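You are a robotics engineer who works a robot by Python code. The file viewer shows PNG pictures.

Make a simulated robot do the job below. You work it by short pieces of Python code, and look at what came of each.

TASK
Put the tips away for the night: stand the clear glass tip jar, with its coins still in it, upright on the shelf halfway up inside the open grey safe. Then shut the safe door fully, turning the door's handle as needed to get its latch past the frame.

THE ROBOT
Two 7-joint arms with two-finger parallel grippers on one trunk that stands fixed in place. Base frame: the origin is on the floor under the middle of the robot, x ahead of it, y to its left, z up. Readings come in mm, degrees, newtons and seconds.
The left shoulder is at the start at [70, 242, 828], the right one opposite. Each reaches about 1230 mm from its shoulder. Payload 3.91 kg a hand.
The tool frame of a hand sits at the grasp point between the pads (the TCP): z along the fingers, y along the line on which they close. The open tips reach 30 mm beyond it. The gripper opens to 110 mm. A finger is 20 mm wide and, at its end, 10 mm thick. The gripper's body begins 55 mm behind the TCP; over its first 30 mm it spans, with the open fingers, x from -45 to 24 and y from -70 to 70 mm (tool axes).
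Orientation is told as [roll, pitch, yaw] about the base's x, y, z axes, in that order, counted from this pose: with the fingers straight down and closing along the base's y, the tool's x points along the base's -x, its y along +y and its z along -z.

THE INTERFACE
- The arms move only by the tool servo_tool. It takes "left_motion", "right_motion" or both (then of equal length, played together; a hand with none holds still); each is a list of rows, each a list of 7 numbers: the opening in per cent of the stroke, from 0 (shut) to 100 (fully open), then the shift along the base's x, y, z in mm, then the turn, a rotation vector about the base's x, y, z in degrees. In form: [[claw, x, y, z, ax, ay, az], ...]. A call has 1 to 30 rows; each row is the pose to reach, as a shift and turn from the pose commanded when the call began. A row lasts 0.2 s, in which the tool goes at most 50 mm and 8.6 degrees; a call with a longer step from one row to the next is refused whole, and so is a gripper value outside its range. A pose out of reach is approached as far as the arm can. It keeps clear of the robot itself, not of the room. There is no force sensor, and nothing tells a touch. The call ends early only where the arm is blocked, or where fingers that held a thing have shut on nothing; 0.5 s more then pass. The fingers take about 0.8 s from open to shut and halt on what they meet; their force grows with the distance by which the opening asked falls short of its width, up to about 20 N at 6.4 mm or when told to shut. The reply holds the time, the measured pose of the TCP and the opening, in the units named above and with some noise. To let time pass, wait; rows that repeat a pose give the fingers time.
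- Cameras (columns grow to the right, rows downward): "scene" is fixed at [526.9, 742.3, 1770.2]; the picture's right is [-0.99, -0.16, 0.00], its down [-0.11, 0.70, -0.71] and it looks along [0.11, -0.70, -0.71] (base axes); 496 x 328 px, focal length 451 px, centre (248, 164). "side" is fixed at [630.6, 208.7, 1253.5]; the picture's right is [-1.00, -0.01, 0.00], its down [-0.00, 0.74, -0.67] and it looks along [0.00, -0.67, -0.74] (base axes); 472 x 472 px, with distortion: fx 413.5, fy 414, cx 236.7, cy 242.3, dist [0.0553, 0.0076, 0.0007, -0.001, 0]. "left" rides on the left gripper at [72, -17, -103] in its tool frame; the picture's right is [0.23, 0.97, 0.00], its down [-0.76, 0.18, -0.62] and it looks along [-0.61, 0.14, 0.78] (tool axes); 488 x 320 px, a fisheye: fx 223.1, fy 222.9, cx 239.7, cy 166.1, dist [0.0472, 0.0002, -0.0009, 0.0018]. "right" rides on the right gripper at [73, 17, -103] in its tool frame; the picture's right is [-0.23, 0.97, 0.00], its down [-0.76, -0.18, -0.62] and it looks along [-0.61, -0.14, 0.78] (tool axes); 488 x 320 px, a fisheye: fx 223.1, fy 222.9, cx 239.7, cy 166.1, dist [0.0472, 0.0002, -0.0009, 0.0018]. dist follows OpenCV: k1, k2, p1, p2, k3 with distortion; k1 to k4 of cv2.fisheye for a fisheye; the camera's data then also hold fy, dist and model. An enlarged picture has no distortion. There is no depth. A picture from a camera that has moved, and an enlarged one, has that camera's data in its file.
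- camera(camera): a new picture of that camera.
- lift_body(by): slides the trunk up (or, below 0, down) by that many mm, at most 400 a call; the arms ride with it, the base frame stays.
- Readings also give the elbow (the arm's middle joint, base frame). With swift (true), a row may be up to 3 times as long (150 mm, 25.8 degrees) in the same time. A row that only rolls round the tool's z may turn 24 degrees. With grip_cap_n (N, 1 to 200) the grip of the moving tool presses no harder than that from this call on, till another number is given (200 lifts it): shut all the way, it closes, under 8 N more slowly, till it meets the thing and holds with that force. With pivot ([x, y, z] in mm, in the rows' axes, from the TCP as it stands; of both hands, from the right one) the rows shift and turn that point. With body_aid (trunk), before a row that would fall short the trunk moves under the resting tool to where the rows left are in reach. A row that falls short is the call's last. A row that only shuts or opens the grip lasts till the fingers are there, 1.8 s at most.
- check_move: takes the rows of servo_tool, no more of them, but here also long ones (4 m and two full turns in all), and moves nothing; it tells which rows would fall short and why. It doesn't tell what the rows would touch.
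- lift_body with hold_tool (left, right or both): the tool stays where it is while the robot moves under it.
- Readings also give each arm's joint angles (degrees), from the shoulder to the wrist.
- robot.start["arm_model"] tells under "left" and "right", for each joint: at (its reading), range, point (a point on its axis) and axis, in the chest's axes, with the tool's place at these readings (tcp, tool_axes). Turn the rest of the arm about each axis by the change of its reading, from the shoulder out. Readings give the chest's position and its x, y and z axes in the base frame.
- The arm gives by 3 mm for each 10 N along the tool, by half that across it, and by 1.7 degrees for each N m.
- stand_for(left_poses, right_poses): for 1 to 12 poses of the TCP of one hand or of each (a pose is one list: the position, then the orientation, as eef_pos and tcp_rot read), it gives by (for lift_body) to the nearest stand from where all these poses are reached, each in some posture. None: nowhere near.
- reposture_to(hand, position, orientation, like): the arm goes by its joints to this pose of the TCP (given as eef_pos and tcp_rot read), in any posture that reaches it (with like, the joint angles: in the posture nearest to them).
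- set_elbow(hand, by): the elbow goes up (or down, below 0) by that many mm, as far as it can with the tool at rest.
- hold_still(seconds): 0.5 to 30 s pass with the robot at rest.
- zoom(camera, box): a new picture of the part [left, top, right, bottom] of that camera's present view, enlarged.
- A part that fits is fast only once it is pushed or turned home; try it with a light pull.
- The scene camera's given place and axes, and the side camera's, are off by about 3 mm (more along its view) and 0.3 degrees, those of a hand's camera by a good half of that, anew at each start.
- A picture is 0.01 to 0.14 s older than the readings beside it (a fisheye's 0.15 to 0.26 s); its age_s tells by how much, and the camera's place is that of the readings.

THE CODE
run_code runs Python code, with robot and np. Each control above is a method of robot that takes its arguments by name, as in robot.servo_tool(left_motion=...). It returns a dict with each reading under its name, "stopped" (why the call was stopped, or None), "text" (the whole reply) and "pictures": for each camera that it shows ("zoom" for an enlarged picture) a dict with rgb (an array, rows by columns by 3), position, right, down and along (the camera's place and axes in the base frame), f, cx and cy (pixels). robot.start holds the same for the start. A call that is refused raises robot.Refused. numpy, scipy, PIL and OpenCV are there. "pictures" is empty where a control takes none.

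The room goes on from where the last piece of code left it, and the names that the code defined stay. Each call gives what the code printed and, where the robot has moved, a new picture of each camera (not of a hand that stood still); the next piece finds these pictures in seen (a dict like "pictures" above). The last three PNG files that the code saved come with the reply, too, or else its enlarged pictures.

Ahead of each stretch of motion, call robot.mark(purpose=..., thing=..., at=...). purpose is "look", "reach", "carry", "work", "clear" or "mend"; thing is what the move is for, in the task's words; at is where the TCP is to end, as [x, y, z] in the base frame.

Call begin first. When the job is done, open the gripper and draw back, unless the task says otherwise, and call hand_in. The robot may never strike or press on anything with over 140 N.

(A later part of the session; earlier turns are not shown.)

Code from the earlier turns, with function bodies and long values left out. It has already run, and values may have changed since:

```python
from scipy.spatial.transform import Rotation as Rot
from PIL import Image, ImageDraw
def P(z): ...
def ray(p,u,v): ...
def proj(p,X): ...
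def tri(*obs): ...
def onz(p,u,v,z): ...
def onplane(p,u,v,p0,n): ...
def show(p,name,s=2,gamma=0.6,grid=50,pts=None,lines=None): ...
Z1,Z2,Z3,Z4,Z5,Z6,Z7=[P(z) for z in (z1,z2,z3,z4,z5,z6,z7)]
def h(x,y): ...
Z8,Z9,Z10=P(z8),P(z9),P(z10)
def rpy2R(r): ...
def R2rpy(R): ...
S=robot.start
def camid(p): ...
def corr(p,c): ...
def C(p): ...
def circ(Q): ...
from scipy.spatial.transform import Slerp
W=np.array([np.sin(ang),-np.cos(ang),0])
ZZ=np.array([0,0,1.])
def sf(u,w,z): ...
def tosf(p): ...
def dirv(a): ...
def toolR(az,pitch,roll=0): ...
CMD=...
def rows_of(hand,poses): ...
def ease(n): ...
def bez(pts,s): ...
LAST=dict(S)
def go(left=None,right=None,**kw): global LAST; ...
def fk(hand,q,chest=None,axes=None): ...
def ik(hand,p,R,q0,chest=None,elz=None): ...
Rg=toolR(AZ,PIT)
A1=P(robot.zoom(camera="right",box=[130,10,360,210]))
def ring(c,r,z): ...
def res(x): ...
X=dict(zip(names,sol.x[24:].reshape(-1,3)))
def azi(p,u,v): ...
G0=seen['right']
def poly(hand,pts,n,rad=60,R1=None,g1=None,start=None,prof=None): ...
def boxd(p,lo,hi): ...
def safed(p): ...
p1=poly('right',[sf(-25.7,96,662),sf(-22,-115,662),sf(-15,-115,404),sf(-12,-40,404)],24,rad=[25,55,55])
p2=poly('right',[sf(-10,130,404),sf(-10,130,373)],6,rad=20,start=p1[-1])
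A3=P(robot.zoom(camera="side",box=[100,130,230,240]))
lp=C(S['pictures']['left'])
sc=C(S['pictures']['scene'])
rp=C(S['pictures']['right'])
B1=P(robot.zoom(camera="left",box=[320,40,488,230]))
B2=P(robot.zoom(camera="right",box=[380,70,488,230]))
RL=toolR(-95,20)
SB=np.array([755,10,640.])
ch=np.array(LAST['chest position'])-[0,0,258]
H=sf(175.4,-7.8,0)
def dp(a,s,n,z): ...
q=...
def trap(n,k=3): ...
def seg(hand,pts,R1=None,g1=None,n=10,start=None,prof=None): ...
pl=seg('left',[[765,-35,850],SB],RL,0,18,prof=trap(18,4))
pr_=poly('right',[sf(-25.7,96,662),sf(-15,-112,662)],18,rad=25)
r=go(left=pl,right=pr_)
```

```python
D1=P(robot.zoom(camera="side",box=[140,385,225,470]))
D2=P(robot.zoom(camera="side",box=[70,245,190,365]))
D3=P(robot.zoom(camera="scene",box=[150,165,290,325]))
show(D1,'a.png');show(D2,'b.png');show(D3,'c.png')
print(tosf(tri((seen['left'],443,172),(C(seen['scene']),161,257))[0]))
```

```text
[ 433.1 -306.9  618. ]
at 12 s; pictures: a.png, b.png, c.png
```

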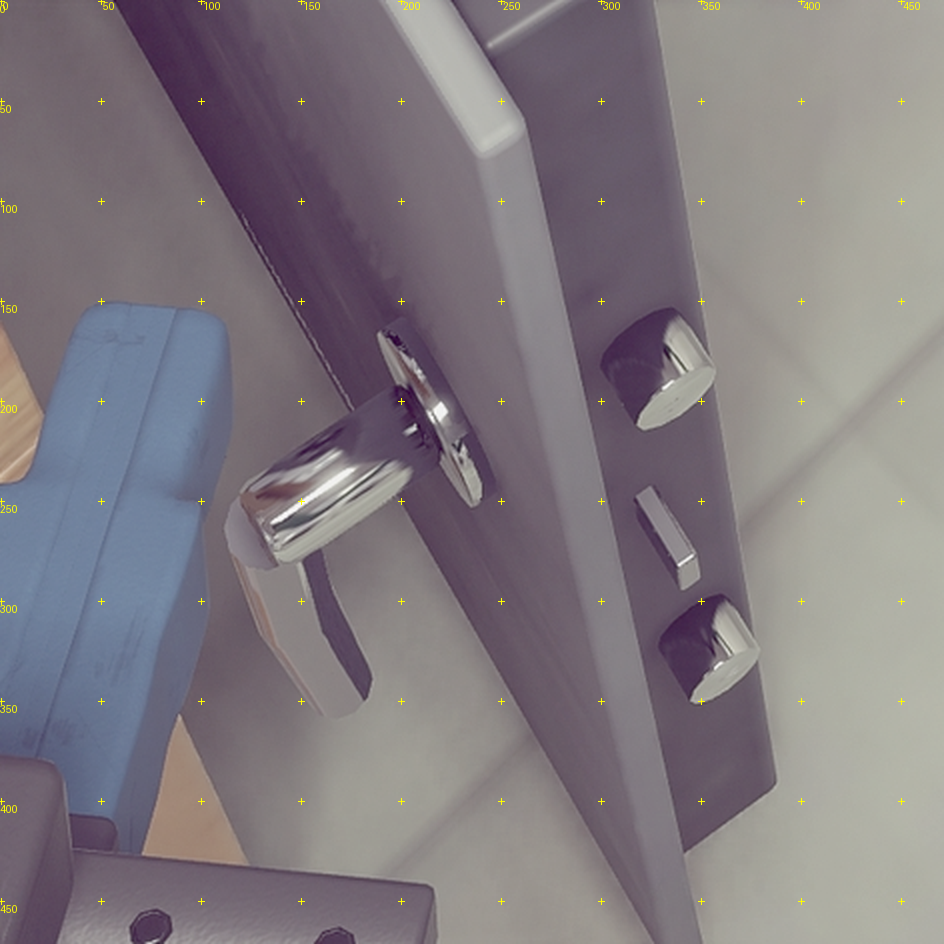

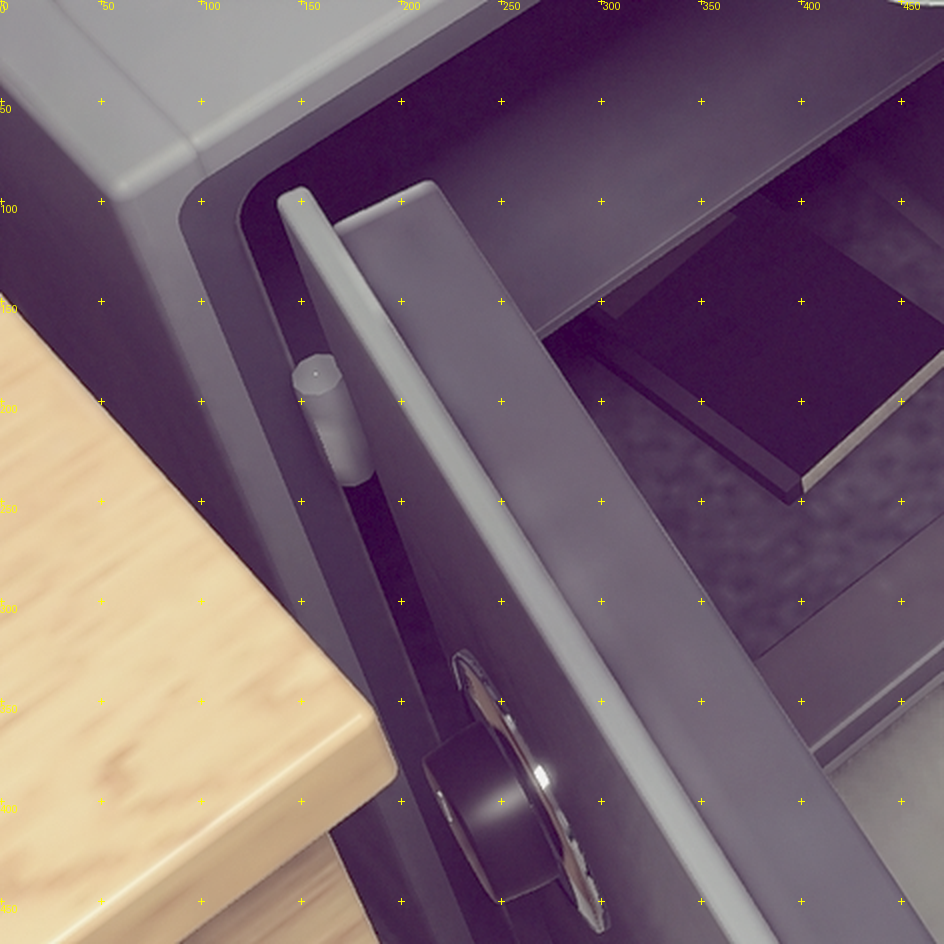

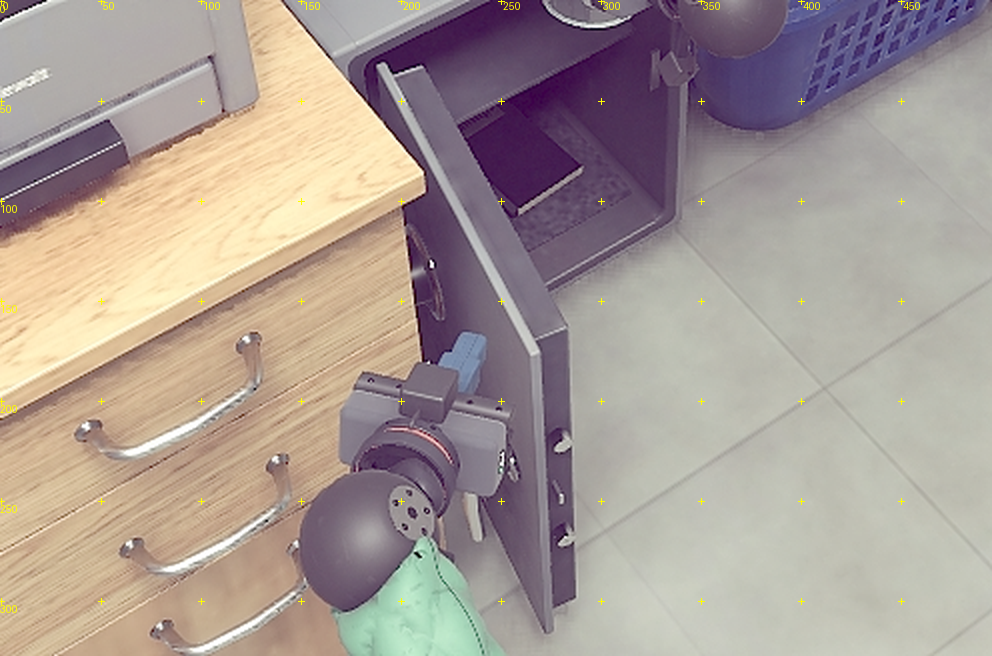

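```python
M={}
M['neck end']=tri((C(D1),*h(255,532)),(C(Z8),*h(502,505)))
M['rose']=tri((C(D1),*h(430,418)),(C(Z8),*h(428,212)))
M['lever end']=tri((C(D1),*h(342,695)),(C(Z8),*h(447,460)),(C(D3),*h(478,536)))
M['hinge']=tri((C(D2),*h(316,374)),(C(Z5),*h(388,574)))
M['plate h out']=tri((C(D2),*h(277,199)),(C(Z5),*h(318,590)))
M['plate h in']=tri((C(D2),*h(304,186)),(C(Z5),*h(307,571)))
M['dial']=tri((C(D2),*h(462,830)),(C(Z5),*h(574,518)))
M['plate f out']=(onz(C(D1),*h(481,153),517),0)
M['plate f in']=(onz(C(D1),*h(524,126),517),0)
for k,v in M.items(): print(k,*v,tosf(v[0]))
print(tosf(onz(C(D2),*h(540,331),297)),tosf(onz(C(D2),*h(940,53),297)))
r=robot.lift_body(by=-255);LAST=r;print(r['text'])
print(tosf(r['right_eef_pos']),tosf(r['left_eef_pos']))
```

```text
neck end [ 798.7 -109.3  275.2] [0.4 0.4] [ 264.6 -288.7  275.2]
rose [ 765.6 -132.2  274.1] [0.4 0.4] [ 224.9 -296.   274.1]
lever end [ 794.4 -110.2  169.8] [1.4 0.4 1. ] [ 260.9 -291.2  169.8]
hinge [ 935.2 -372.6  440.6] [0.4 0.4] [174.3  -6.2 440.6]
plate h out [ 930.9 -379.8  516.5] [0.3 0.3] [166.3  -4.2 516.5]
plate h in [ 923.  -383.3  518.3] [0.7 0.7] [158.3  -7.3 518.3]
dial [ 902.7 -291.7  306.8] [0.3 0.3] [208.8 -86.3 306.8]
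plate f out [727.6 -89.3 517. ] 0 [ 228.6 -353.2  517. ]
plate f in [721.1 -93.7 517. ] 0 [ 220.8 -354.7  517. ]
[ 72.   63.6 297. ] [-117.2   63.3  297. ]
t: 15.3
left_eef_pos: [754.4, 11.4, 390.2]
left_tcp_rot: [0.1, -69.8, -95.0]
left_grip_width: 0.1
left_joint angles: [48.9, 34.2, -45.4, 103.1, 109.1, -61.4, -49.0]
left_elbow: [436.5, 523.4, 286.3]
right_eef_pos: [724.1, -430.1, 407.9]
right_tcp_rot: [0.1, -70.0, -45.2]
right_grip_width: 98.2
right_joint angles: [-51.1, 130.7, 29.3, 126.5, 30.5, -91.3, 130.7]
right_elbow: [376.6, -643.0, 778.5]
trunk travel left (down, up): [-18.0, 922.0]
chest position: [5.4, -1.1, 571.9]
chest axes: [[1.0, 0.0001, -0.0091], [0.0, 1.0, 0.0013], [0.0091, -0.0013, 1.0]]
[ -15.4 -115.1  407.9] [ 318.8 -405.3  390.2]
at 15 s; pictures: scene, right, left, side
```

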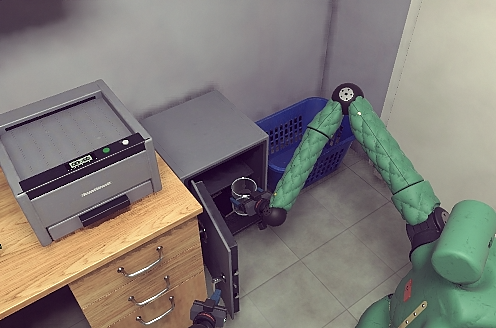

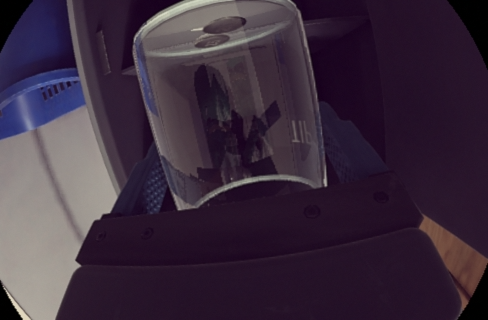

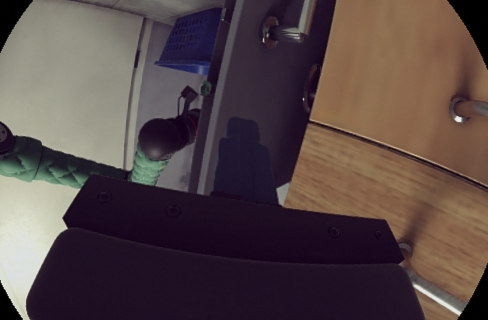

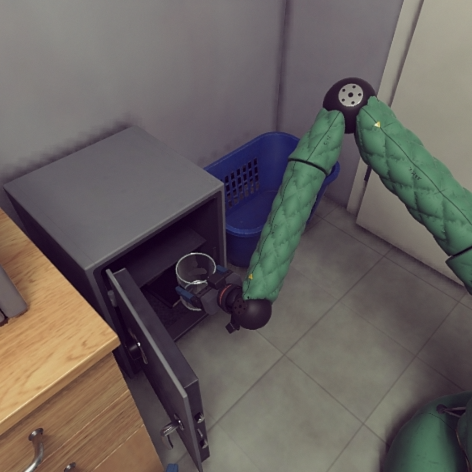

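```python
for hd in('left','right'):
    CMD[hd][0]=np.array(LAST[hd+'_eef_pos'])
E1=P(robot.zoom(camera="right",box=[80,10,200,130]))
E2=P(robot.zoom(camera="right",box=[280,0,400,100]))
E3=P(robot.zoom(camera="left",box=[170,0,340,130]))
show(E1,'a.png',gamma=.45,lines=[[sf(-184,370,297),sf(-184,63,297),sf(184,63,297)]])
show(E2,'b.png',gamma=.45,lines=[[sf(-184,63,297),sf(184,63,297),sf(184,370,297)]])
show(E3,'c.png',gamma=.5,pts=[M['rose'][0],M['neck end'][0],X['latch'],X['bolt1']])
p2=poly('right',[sf(-10,126,402),sf(-10,126,378)],12,rad=20)
print(robot.check_move(right_motion=rows_of('right',p2))['text'])
q=np.array(LAST['right_joint angles'])
for p,R,g_ in p2:
    q,e=ik('right',p,R,q);pts=fk('right',q)[0]
    print(tosf(p),q,round(e,1),pts[3],round(safed(np.linspace(pts[3],pts[5],30)).min()),round(safed(np.linspace(pts[4],pts[5],30)).min()))
```

```text
every row is in reach
[ -15.3 -110.8  407.8] [-51.8 130.6  29.1 125.2  30.1 -89.8 130.4] 0.0 [ 376.7 -637.3  775.1] 262 246
[-15.  -97.9 407.5] [-51.8 130.3  28.8 123.9  29.8 -88.5 129.7] 0.0 [ 374.9 -639.2  773.9] 255 239
[-14.5 -77.4 407. ] [-51.8 129.9  28.4 121.7  29.3 -86.4 128.7] 0.0 [ 372.8 -641.8  771.9] 243 228
[-13.9 -50.7 406.3] [-52.  129.6  28.1 118.8  28.8 -83.7 127.4] 0.0 [ 371.3 -644.3  769.2] 225 213
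[-13.2 -19.6 405.6] [-52.4 129.3  27.8 115.3  28.5 -80.5 126.1] 0.0 [ 371.3 -645.9  765.9] 201 192
[-12.5  13.8 404.7] [-53.1 129.3  27.7 111.3  28.3 -77.1 124.8] 0.0 [ 373.1 -646.3  762.1] 172 167
[-11.8  47.1 403.9] [-53.9 129.4  27.7 107.2  28.2 -73.6 123.6] 0.0 [ 376.7 -645.4  758.1] 142 138
[-11.1  78.2 403.2] [-55.  129.7  27.8 103.1  28.3 -70.4 122.5] 0.0 [ 381.8 -643.5  753.9] 114 111
[-10.5 104.9 402.5] [-56.  130.1  28.   99.5  28.6 -67.7 121.6] 0.0 [ 387.2 -640.9  750. ] 91 88
[-10.1 122.9 394.7] [-57.4 130.6  28.2  96.9  28.4 -65.8 121.7] 0.0 [ 394.1 -638.1  743.7] 79 75
[-10.  126.  382.4] [-58.7 130.8  28.2  96.1  27.8 -65.5 122.5] 0.0 [ 399.3 -636.5  737.4] 82 76
[-10. 126. 378.] [-59.1 130.9  28.3  96.   27.5 -65.5 122.9] 0.0 [ 400.9 -636.   735.3] 84 78
at 15 s; pictures: scene, side, a.png, b.png, c.png
```

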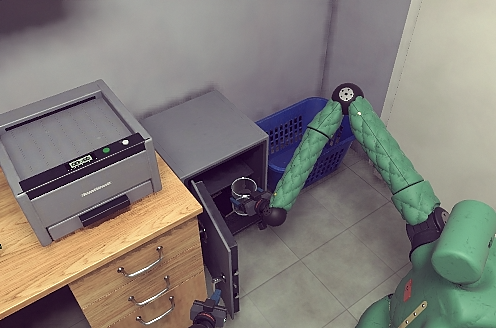

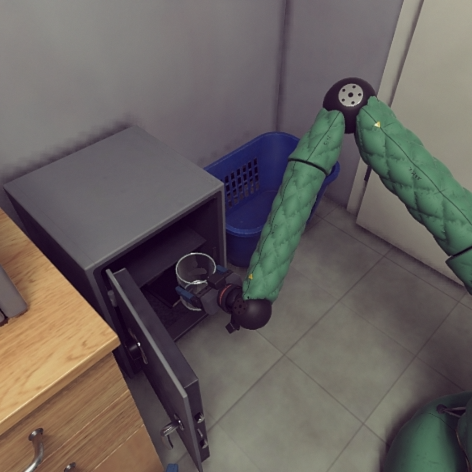

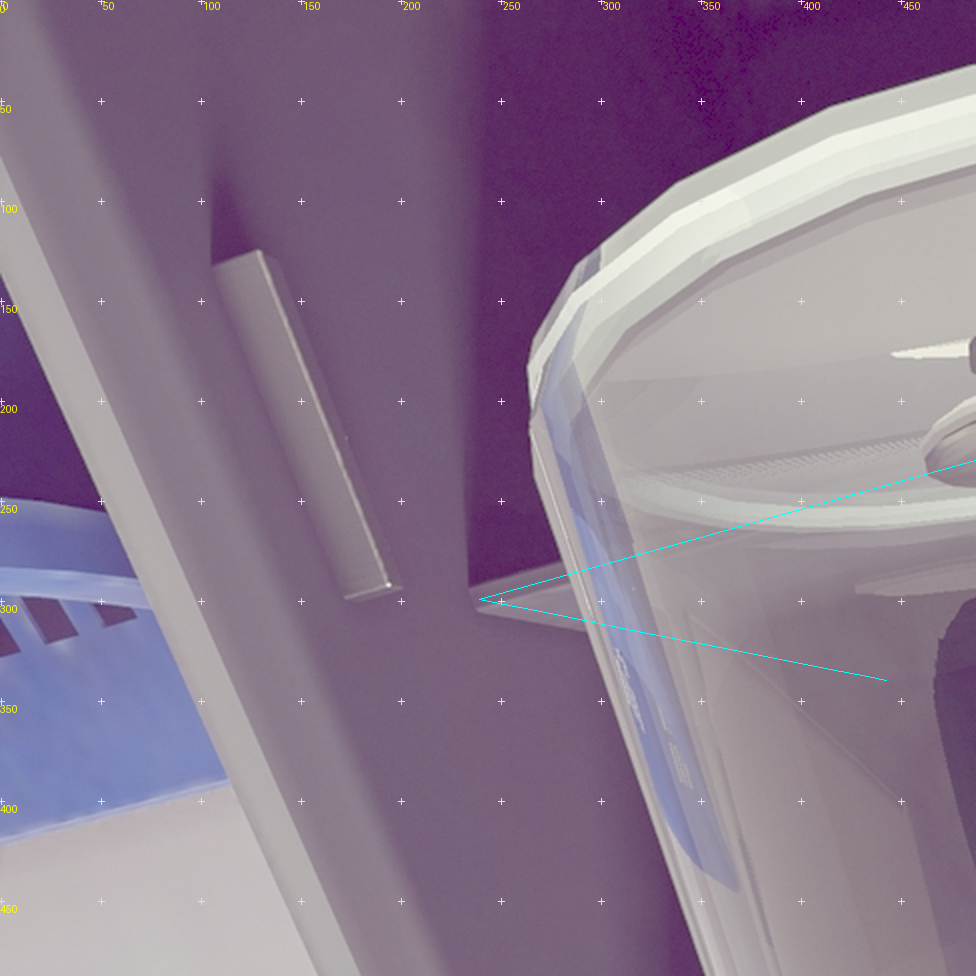

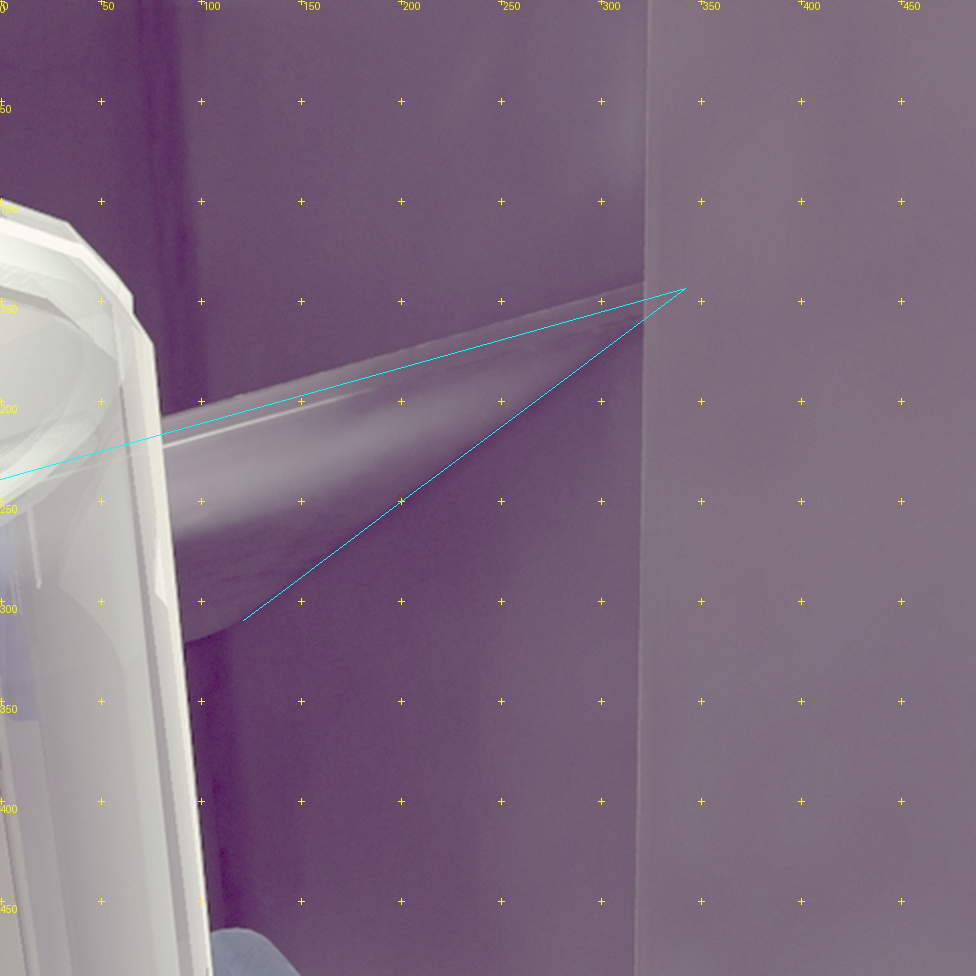

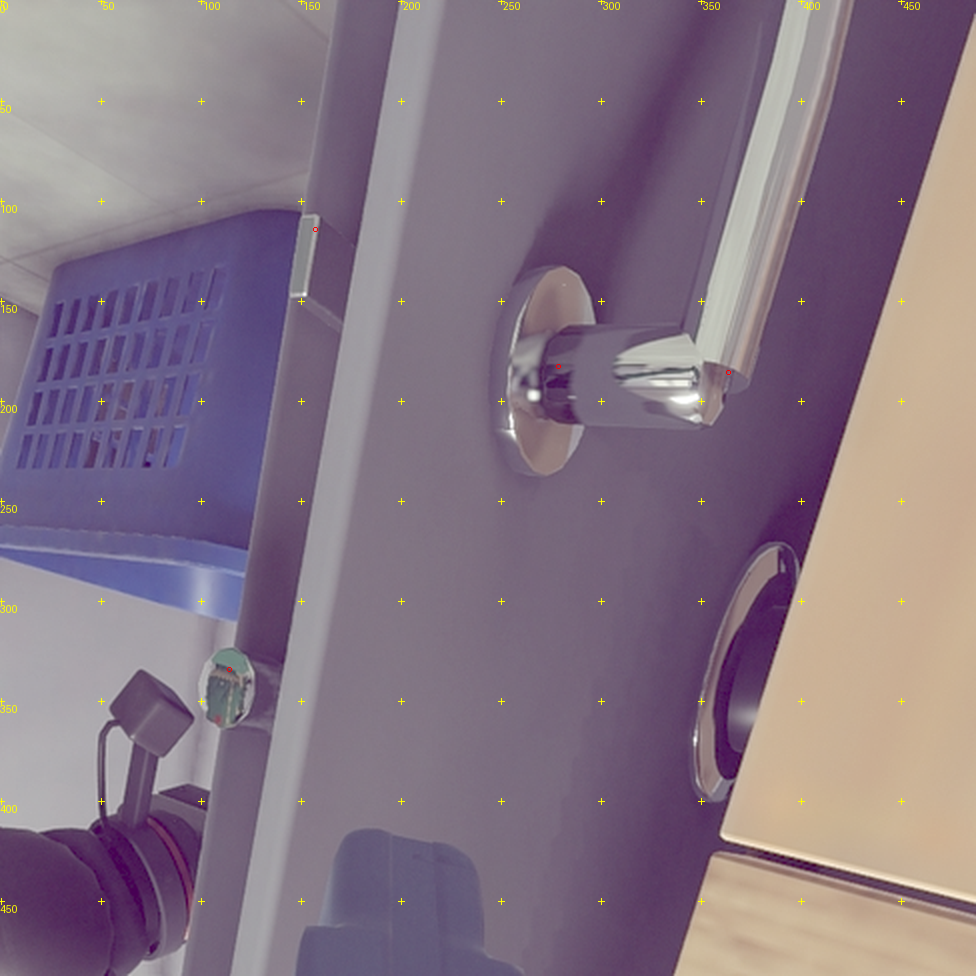

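```python
print('jar base',tosf(onplane(A1,*h(420,272),sf(0,59,0),W)), 'safe front top edge',tosf(onplane(A1,*h(300,187),sf(0,1,0),W)),'back edge',tosf(onplane(A1,*h(700,360),sf(0,396,0),W)))
print('shelf',tosf(onplane(E1,*h(477,609),sf(0,63,0),W)),tosf(onplane(E2,*h(170,445),sf(0,64,0),W)),tosf(onplane(E2,*h(350,396),sf(0,64,0),W)),tosf(onplane(E2,*h(210,635),sf(0,372,0),W)))
print(tosf(tri((E1,*h(477,609)),(C(Z1),*h(659,684)),(C(Z7),*h(453,355)))[0]))
print('strike',[tosf(onplane(E1,*h(*q),sf(0,20,0),W)) for q in((214,266),(260,251),(388,585),(345,598),(402,587))])
G1=seen['right'];pr=np.array(LAST['right_eef_pos'])
print('jar base in hand',[tosf(onz(E1,*h(*q),pr[2]-74.5)) for q in((528,370),(578,263),(678,183),(830,107),(970,66))])
for dz in (72,74,76): print(dz,circ([tosf(onz(E1,*h(*q),pr[2]-dz)) for q in((534,340),(578,263),(678,183),(830,107),(970,66))]+[tosf(onz(E2,*h(*q),pr[2]-dz)) for q in((3,198),(66,222),(132,295))]))
```

```text
jar base [-21.7  59.  551.2] safe front top edge [-32.6   1.  551.3] back edge [113.9 396.  549.5]
shelf [-185.4   63.   298.9] [ 80.3  64.  299.1] [118.2  64.  299.3] [169.3 372.  299.3]
[-183.1   61.6  299.1]
strike [array([-185.8,   20. ,  241. ]), array([-175.3,   20. ,  241.1]), array([-175.8,   20. ,  301.3]), array([-186.3,   20. ,  301.5]), array([-172.9,   20. ,  302.4])]
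jar base in hand [array([ -52.4, -130.7,  333.4]), array([ -39.7, -143.3,  333.4]), array([ -29.2, -148.5,  333.4]), array([ -17.6, -151. ,  333.4]), array([  -8.8, -150.5,  333.4])]
72 (array([ -13. , -111.5]), np.float64(44.4), np.float64(0.23))
74 (array([ -13.8, -105.3]), np.float64(46.6), np.float64(0.24))
76 (array([-14.5, -99.1]), np.float64(48.8), np.float64(0.25))
at 15 s; pictures: none, as the robot has not moved
```

```python
PL=sf(-12,122,375)
robot.mark(purpose="carry",thing="clear glass tip jar",at=[float(a) for a in PL])
p2=poly('right',[sf(-12,122,399),PL],16,rad=22)
r=go(right=p2);print(tosf(r['right_eef_pos']))
F1=P(robot.zoom(camera="side",box=[100,190,260,340]));show(F1,'a.png')
```

```text
t: 18.8
left_eef_pos: [753.5, 11.9, 388.3]
left_tcp_rot: [-0.2, -69.8, -94.8]
left_grip_width: 0.1
left_joint angles: [48.7, 34.2, -45.5, 103.1, 109.0, -61.4, -49.2]
left_elbow: [435.0, 527.6, 291.0]
right_eef_pos: [894.5, -591.8, 379.1]
right_tcp_rot: [-0.6, -70.4, -44.5]
right_grip_width: 98.2
right_joint angles: [-58.2, 130.3, 28.6, 97.8, 26.9, -67.5, 122.6]
right_elbow: [396.7, -644.7, 737.1]
right joints allow a turn about the tool's z of: [50.0, -310.0]
trunk travel left (down, up): [-18.0, 922.0]
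chest position: [4.9, -0.9, 572.4]
chest axes: [[1.0, 0.0, -0.0082], [0.0, 1.0, 0.0008], [0.0082, -0.0008, 1.0]]
right err [0.1 3.3 4.1] [-0.4 -0.1 -0.2]
[ -9.6 119.7 379.1]
at 19 s; pictures: scene, right, side, a.png
```

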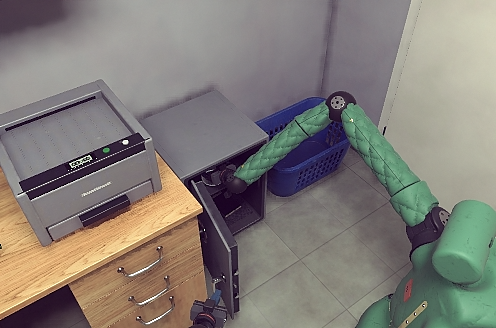

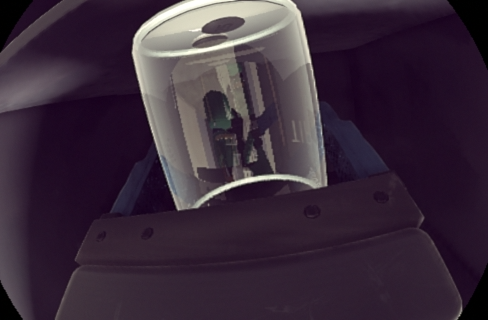

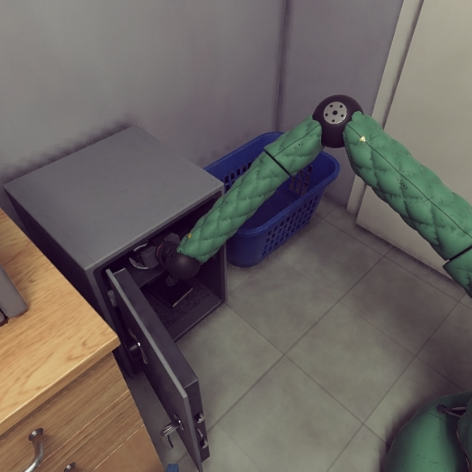

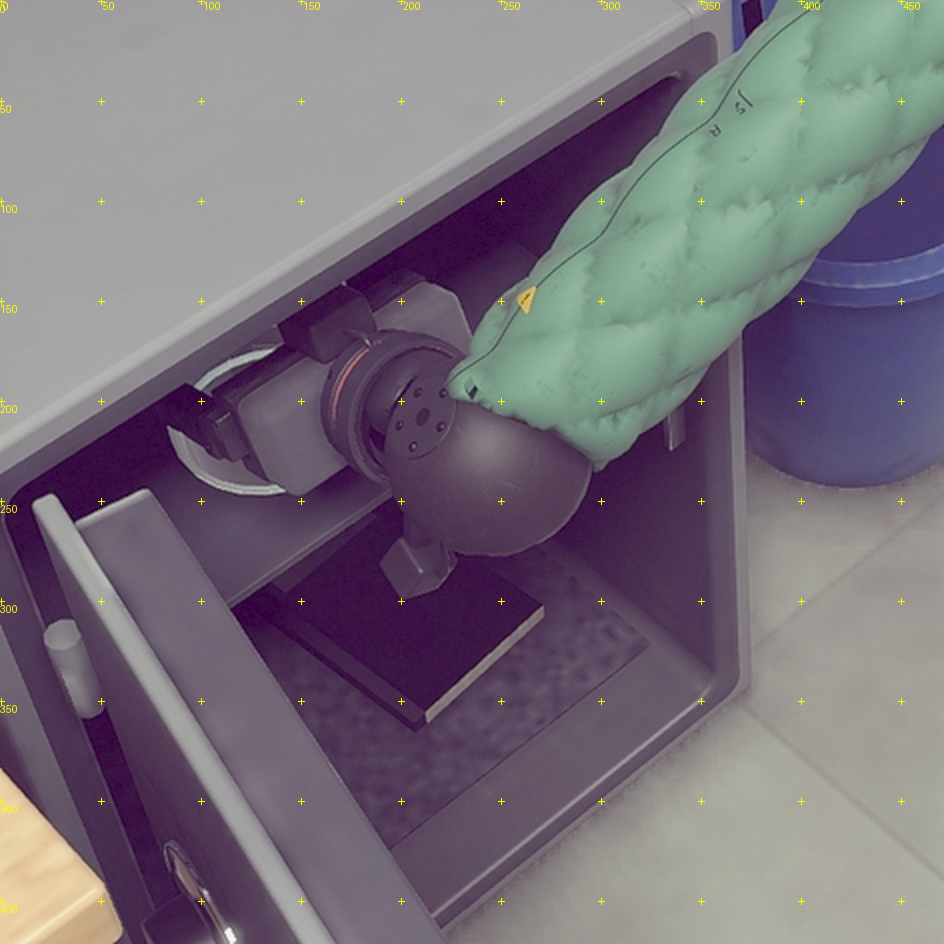

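```python
F2=P(robot.zoom(camera="right",box=[110,0,340,220]))
pr=np.array(LAST['right_eef_pos']);jc=pr+15*W
show(F2,'a.png',gamma=.5,lines=[ring(jc,49.3,299.2),ring(jc,50.5,420),[sf(-184,372,299.2),sf(184,372,299.2)],[sf(-100,63,299.2),sf(100,63,299.2)]])
Image.fromarray(np.concatenate([(255*(g['rgb']/255.)**.6).astype(np.uint8)[0:220,110:350] for g in (G0,G1,seen['right'])],1)).resize((1440,440),Image.LANCZOS).save('b.png')
pts=fk('right',LAST['right_joint angles'])[0];print(safed(np.linspace(pts[4],pts[5],30)).min())
```

```text
84.76217353855401
at 19 s; pictures: a.png, b.png
```

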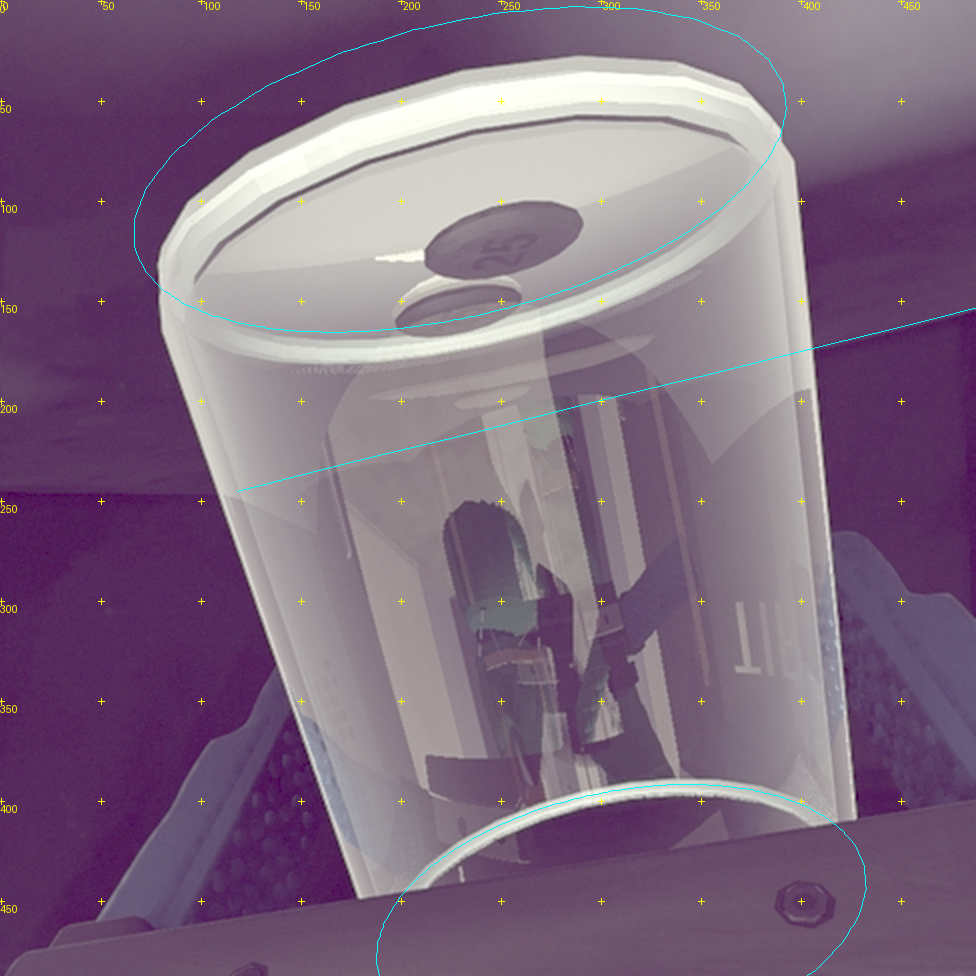

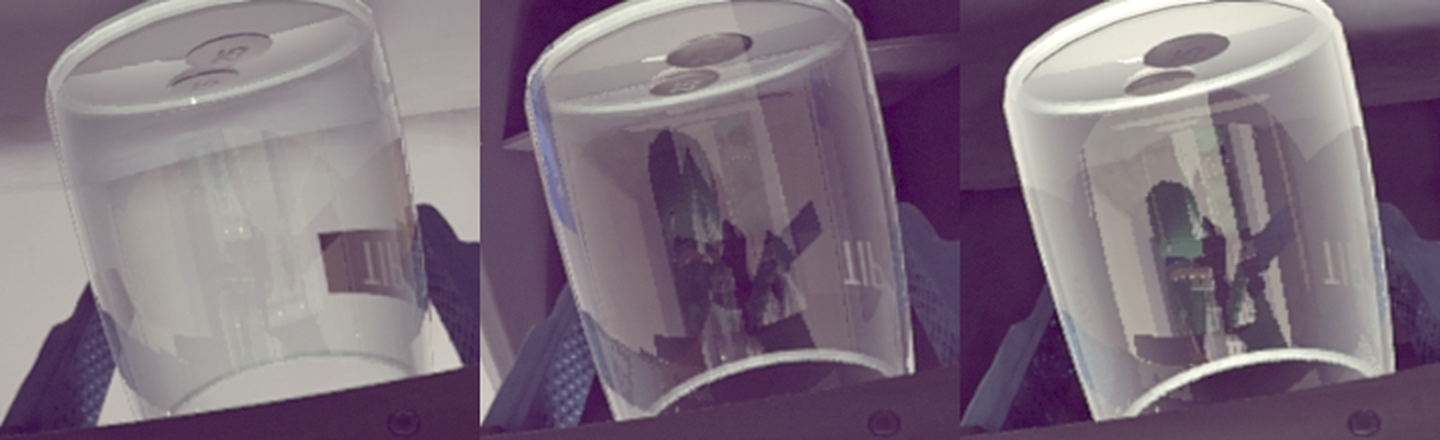

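```python
F3=P(robot.zoom(camera="right",box=[20,0,170,130]))
F4=P(robot.zoom(camera="right",box=[290,0,440,110]))
L=[[sf(-185.5,372,z),sf(-185.5,62,z),sf(185.5,62,z),sf(185.5,372,z),sf(-185.5,372,z)] for z in (299.2,)]
show(F3,'a.png',gamma=.4,lines=L);show(F4,'b.png',gamma=.4,lines=L);show(robot.camera(camera='right')['pictures']['right'],'c.png',gamma=.4,lines=L)
```

```text
at 19 s; pictures: a.png, b.png, c.png
```

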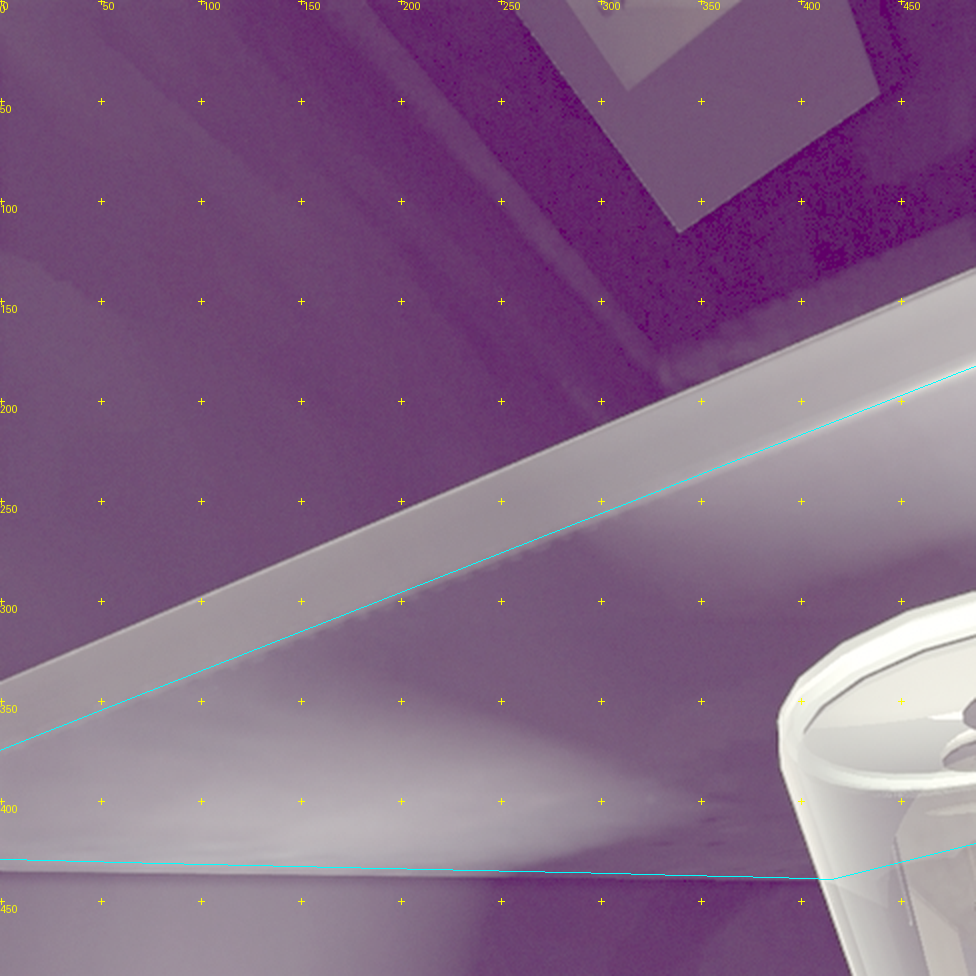

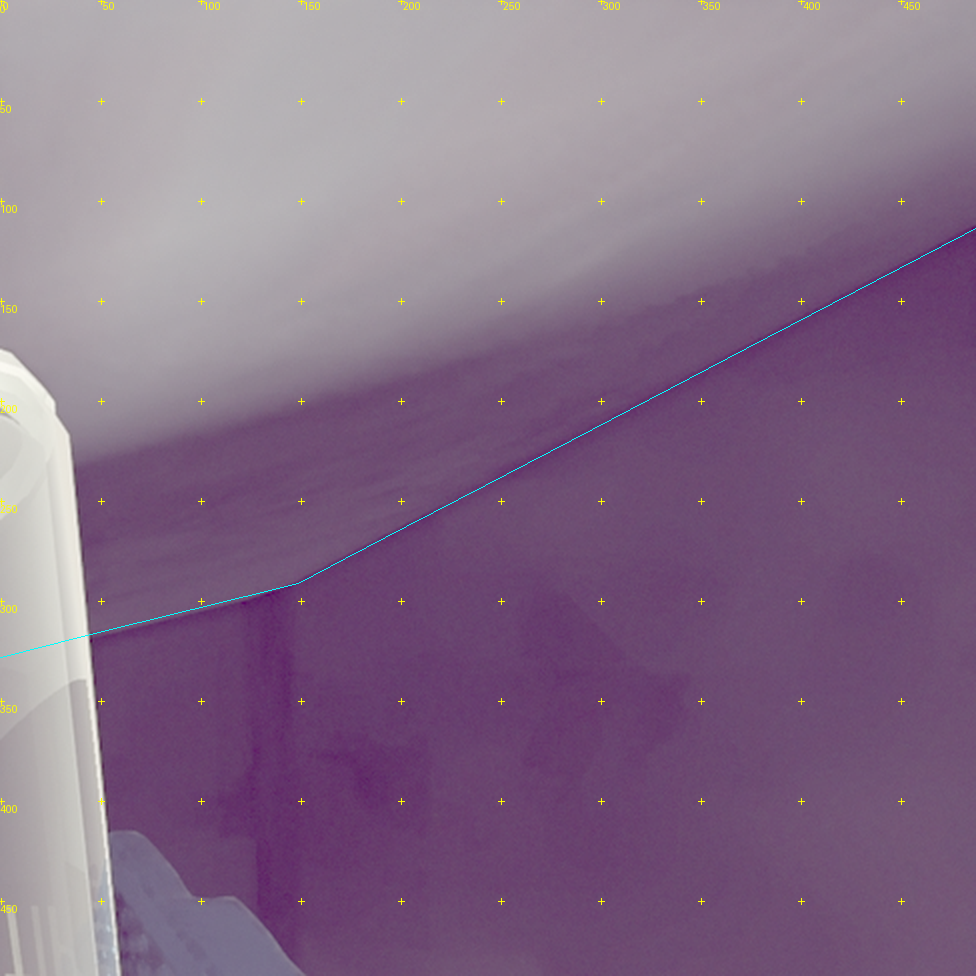

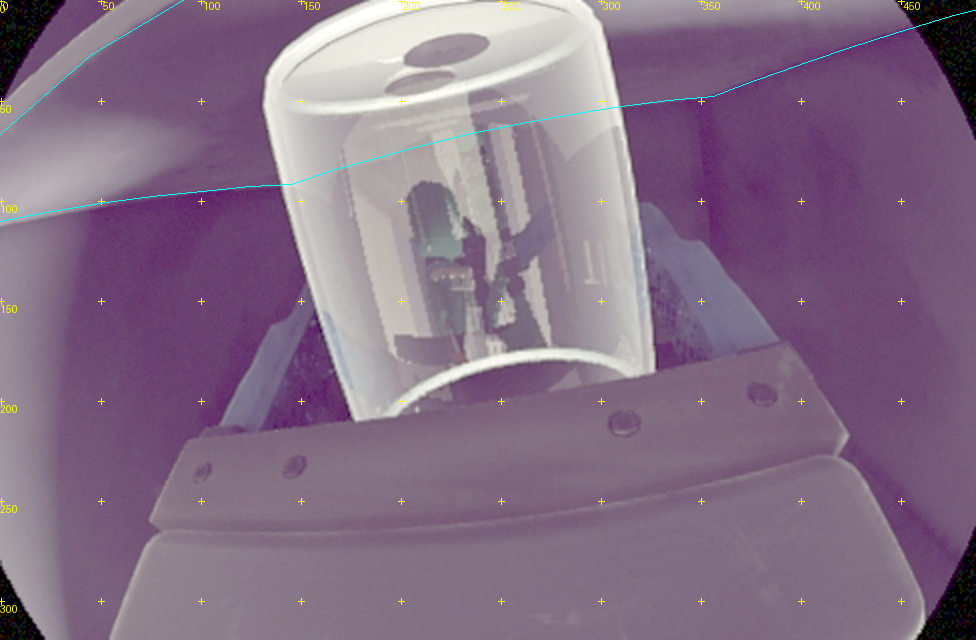

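```python
print(F3['position'],seen['right']['position'])
PL=PL-[0,0,4]
r=go(right=seg('right',[PL],n=3));print(tosf(r['right_eef_pos']))
F2=P(robot.zoom(camera="right",box=[110,0,340,220]))
pr=np.array(LAST['right_eef_pos']);jc=pr+15*W
show(F2,'a.png',gamma=.5,lines=[ring(jc,49.3,299.5),ring(jc,50.5,420),[sf(-184,372,299.5),sf(184,372,299.5)]])
```

```text
[ 821.4 -495.1  345.3] [ 821.4 -495.1  345.3]
t: 19.7
left_eef_pos: [753.6, 12.1, 388.2]
left_tcp_rot: [-0.2, -70.0, -94.7]
left_grip_width: 0.1
left_joint angles: [48.7, 34.2, -45.5, 103.0, 109.0, -61.5, -49.2]
left_elbow: [434.5, 525.9, 287.1]
right_eef_pos: [894.5, -593.9, 380.3]
right_tcp_rot: [0.7, -70.9, -45.7]
right_grip_width: 98.2
right_joint angles: [-58.5, 130.2, 28.7, 97.8, 26.1, -67.5, 123.3]
right_elbow: [396.5, -643.2, 737.2]
right joints allow a turn about the tool's z of: [50.0, -310.0]
trunk travel left (down, up): [-18.0, 922.0]
chest position: [3.9, -1.0, 572.4]
chest axes: [[1.0, 0.0001, -0.0073], [-0.0001, 1.0, 0.0001], [0.0073, -0.0001, 1.0]]
right err [0.1 1.2 9.3] [-0.5 -0.8 -0.1]
[-11.1 121.2 380.3]
at 20 s; pictures: scene, side, a.png
```

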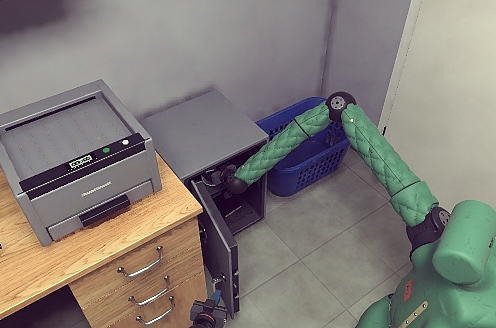

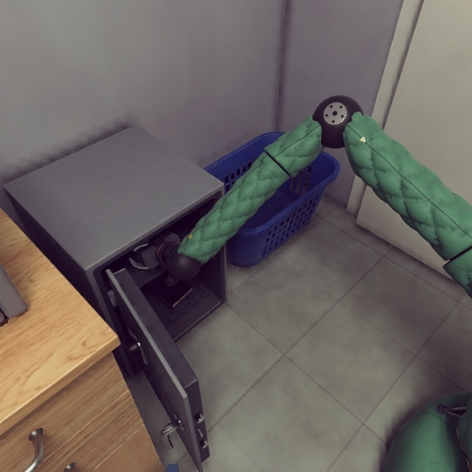

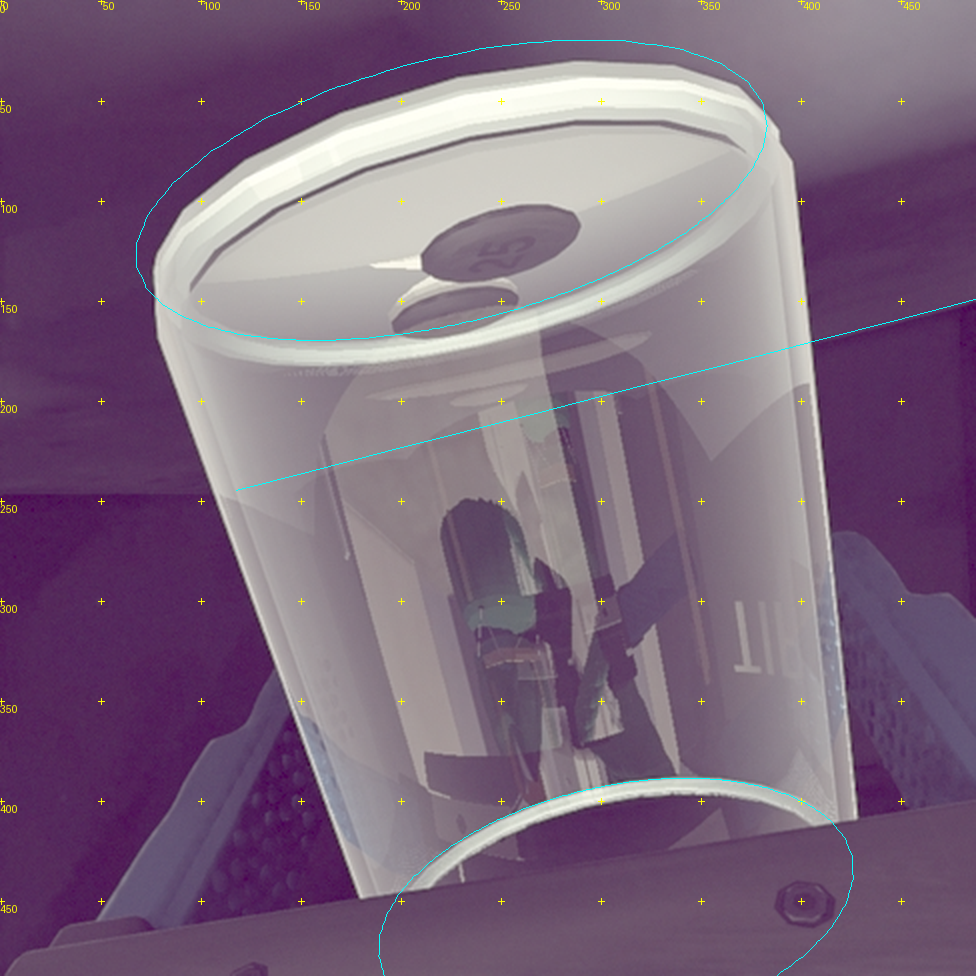

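```python
rel=sf(-11.5,122,377.5)
Rp=toolR(0,50)
n=20
out=poly('right',[sf(-11.5,-105,392),sf(-315,-70,480)],n,rad=70,start=(rel,Rg,100.),prof=trap(n,4))
sl=Slerp([0,1],Rot.from_matrix([Rg,Rp]));k=8
ss=np.r_[np.zeros(k),ease(n-k)]
out=[(p,sl(min(s,1)).as_matrix(),100.) for (p,_,_),s in zip(out,ss)]
pathR=[(rel,Rg,0.),(rel,Rg,100.)]+out
print(robot.check_move(right_motion=rows_of('right',pathR))['text'])
q=np.array(LAST['right_joint angles'])
for p,R,g_ in out:
    q,e=ik('right',p,R,q);pts=fk('right',q)[0]
    print(tosf(p),q,round(e,1),pts[3],round(safed(np.linspace(pts[4],pts[5],30)).min()),round((pts[3][0]+pts[3][1]+920)*.707),round(safed(np.array([p+R@[0,y,30] for y in(-70,70)])).min()))
for ez in (500,600,700,800,900):
    q2,e=ik('right',p,R,q,elz=ez);pts=fk('right',q2)[0];print(q2,pts[3],round((pts[3][0]+pts[3][1]+920)*.707))
```

```text
every row is in reach
[-11.5 118.  377.8] [-59.3 130.4  28.8  97.   27.2 -66.4 122.8] 0.0 [ 397.  -638.6  734.5] 84 480 101
[-11.5 105.9 378.5] [-58.8 130.2  28.7  98.6  27.1 -67.6 123.2] 0.0 [ 394.4 -639.9  736.6] 93 477 102
[-11.5  85.8 379.8] [-58.  129.9  28.6 101.4  26.9 -69.8 123.8] 0.0 [ 390.4 -641.8  740. ] 109 473 102
[-11.5  57.6 381.6] [-57.  129.6  28.5 105.   26.8 -72.7 124.6] 0.0 [ 385.8 -643.6  744.3] 131 468 101
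[-11.5  25.4 383.7] [-56.1 129.5  28.5 109.1  26.9 -76.1 125.6] 0.0 [ 382.1 -644.6  748.8] 157 465 101
[-11.5  -6.8 385.7] [-55.4 129.5  28.6 112.9  27.1 -79.4 126.8] 0.0 [ 380.  -644.4  753. ] 181 464 101
[-11.6 -39.  387.8] [-54.8 129.7  28.8 116.6  27.5 -82.7 128. ] 0.0 [ 379.7 -642.9  756.9] 201 464 102
[-17.6 -70.2 391.6] [-53.9 129.4  28.8 120.6  27.8 -85.9 129. ] 0.0 [ 375.2 -644.6  760.6] 220 460 104
[-38.5 -92.6 399.2] [-51.3 127.1  27.4 124.8  27.  -87.2 128.3] 0.0 [ 353.1 -659.3  763.3] 235 434 98
[-68.6 -98.  408.5] [-46.6 122.5  24.2 128.   25.3 -84.7 124.3] 0.0 [ 311.  -686.1  760.8] 246 385 81
[-99.4 -94.9 417.5] [-39.9 116.6  19.7 130.   23.9 -79.7 117.4] 0.0 [ 256.3 -716.4  748.7] 253 325 62
[-130.2  -91.3  426.4] [-29.8 109.3  13.1 131.4  24.3 -73.3 107.1] 0.0 [ 191.7 -745.9  721.3] 255 259 52
[-161.   -87.8  435.4] [-23.1  91.1  16.9 132.   27.6 -72.2  82.4] 0.1 [ 108.4 -779.6  582.7] 245 176 45
[-191.8  -84.2  444.3] [-25.8  78.7  28.8 131.7  35.5 -71.7  61.6] 0.0 [  58.3 -773.5  483.6] 233 145 53
[-222.6  -80.7  453.2] [-27.8  72.5  37.3 130.4  45.4 -71.5  46.1] 0.0 [  27.5 -762.2  438. ] 229 131 71
[-253.4  -77.1  462.1] [-28.9  68.6  43.8 128.6  55.1 -72.9  33.4] 0.0 [   7.  -752.8  412.1] 233 123 94
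[-280.4  -74.   470. ] [-29.4  66.4  48.5 126.4  63.1 -75.2  23.7] 0.0 [  -5.  -746.6  398. ] 242 119 101
[-299.6  -71.8  475.5] [-29.6  65.3  51.3 124.6  68.7 -77.5  17.1] 0.0 [ -10.7 -743.6  391.9] 251 117 107
[-311.2  -70.4  478.9] [-29.6  64.9  52.9 123.3  72.  -79.2  13.3] 0.0 [ -13.1 -742.4  389.8] 257 116 112
[-315.  -70.  480.] [-29.6  64.8  53.4 122.8  73.  -79.8  12.1] 0.0 [ -13.7 -742.1  389.3] 259 116 114
[-60.1  70.7  73.6 122.8  78.4 -66.5  15.6] [ -53.1 -761.7  495.7] 74
[-66.   71.3  77.9 122.8  79.2 -64.4  16.1] [ -56.7 -763.2  513.2] 71
[-66.   71.3  77.9 122.8  79.2 -64.5  16.1] [ -56.2 -763.4  513.4] 71
[-66.   71.4  77.9 122.7  79.2 -64.6  16.2] [ -55.6 -763.6  513.7] 71
[-66.   71.5  77.9 122.7  79.2 -64.6  16.2] [ -55.  -763.7  514. ] 72
at 20 s; pictures: scene, side
```

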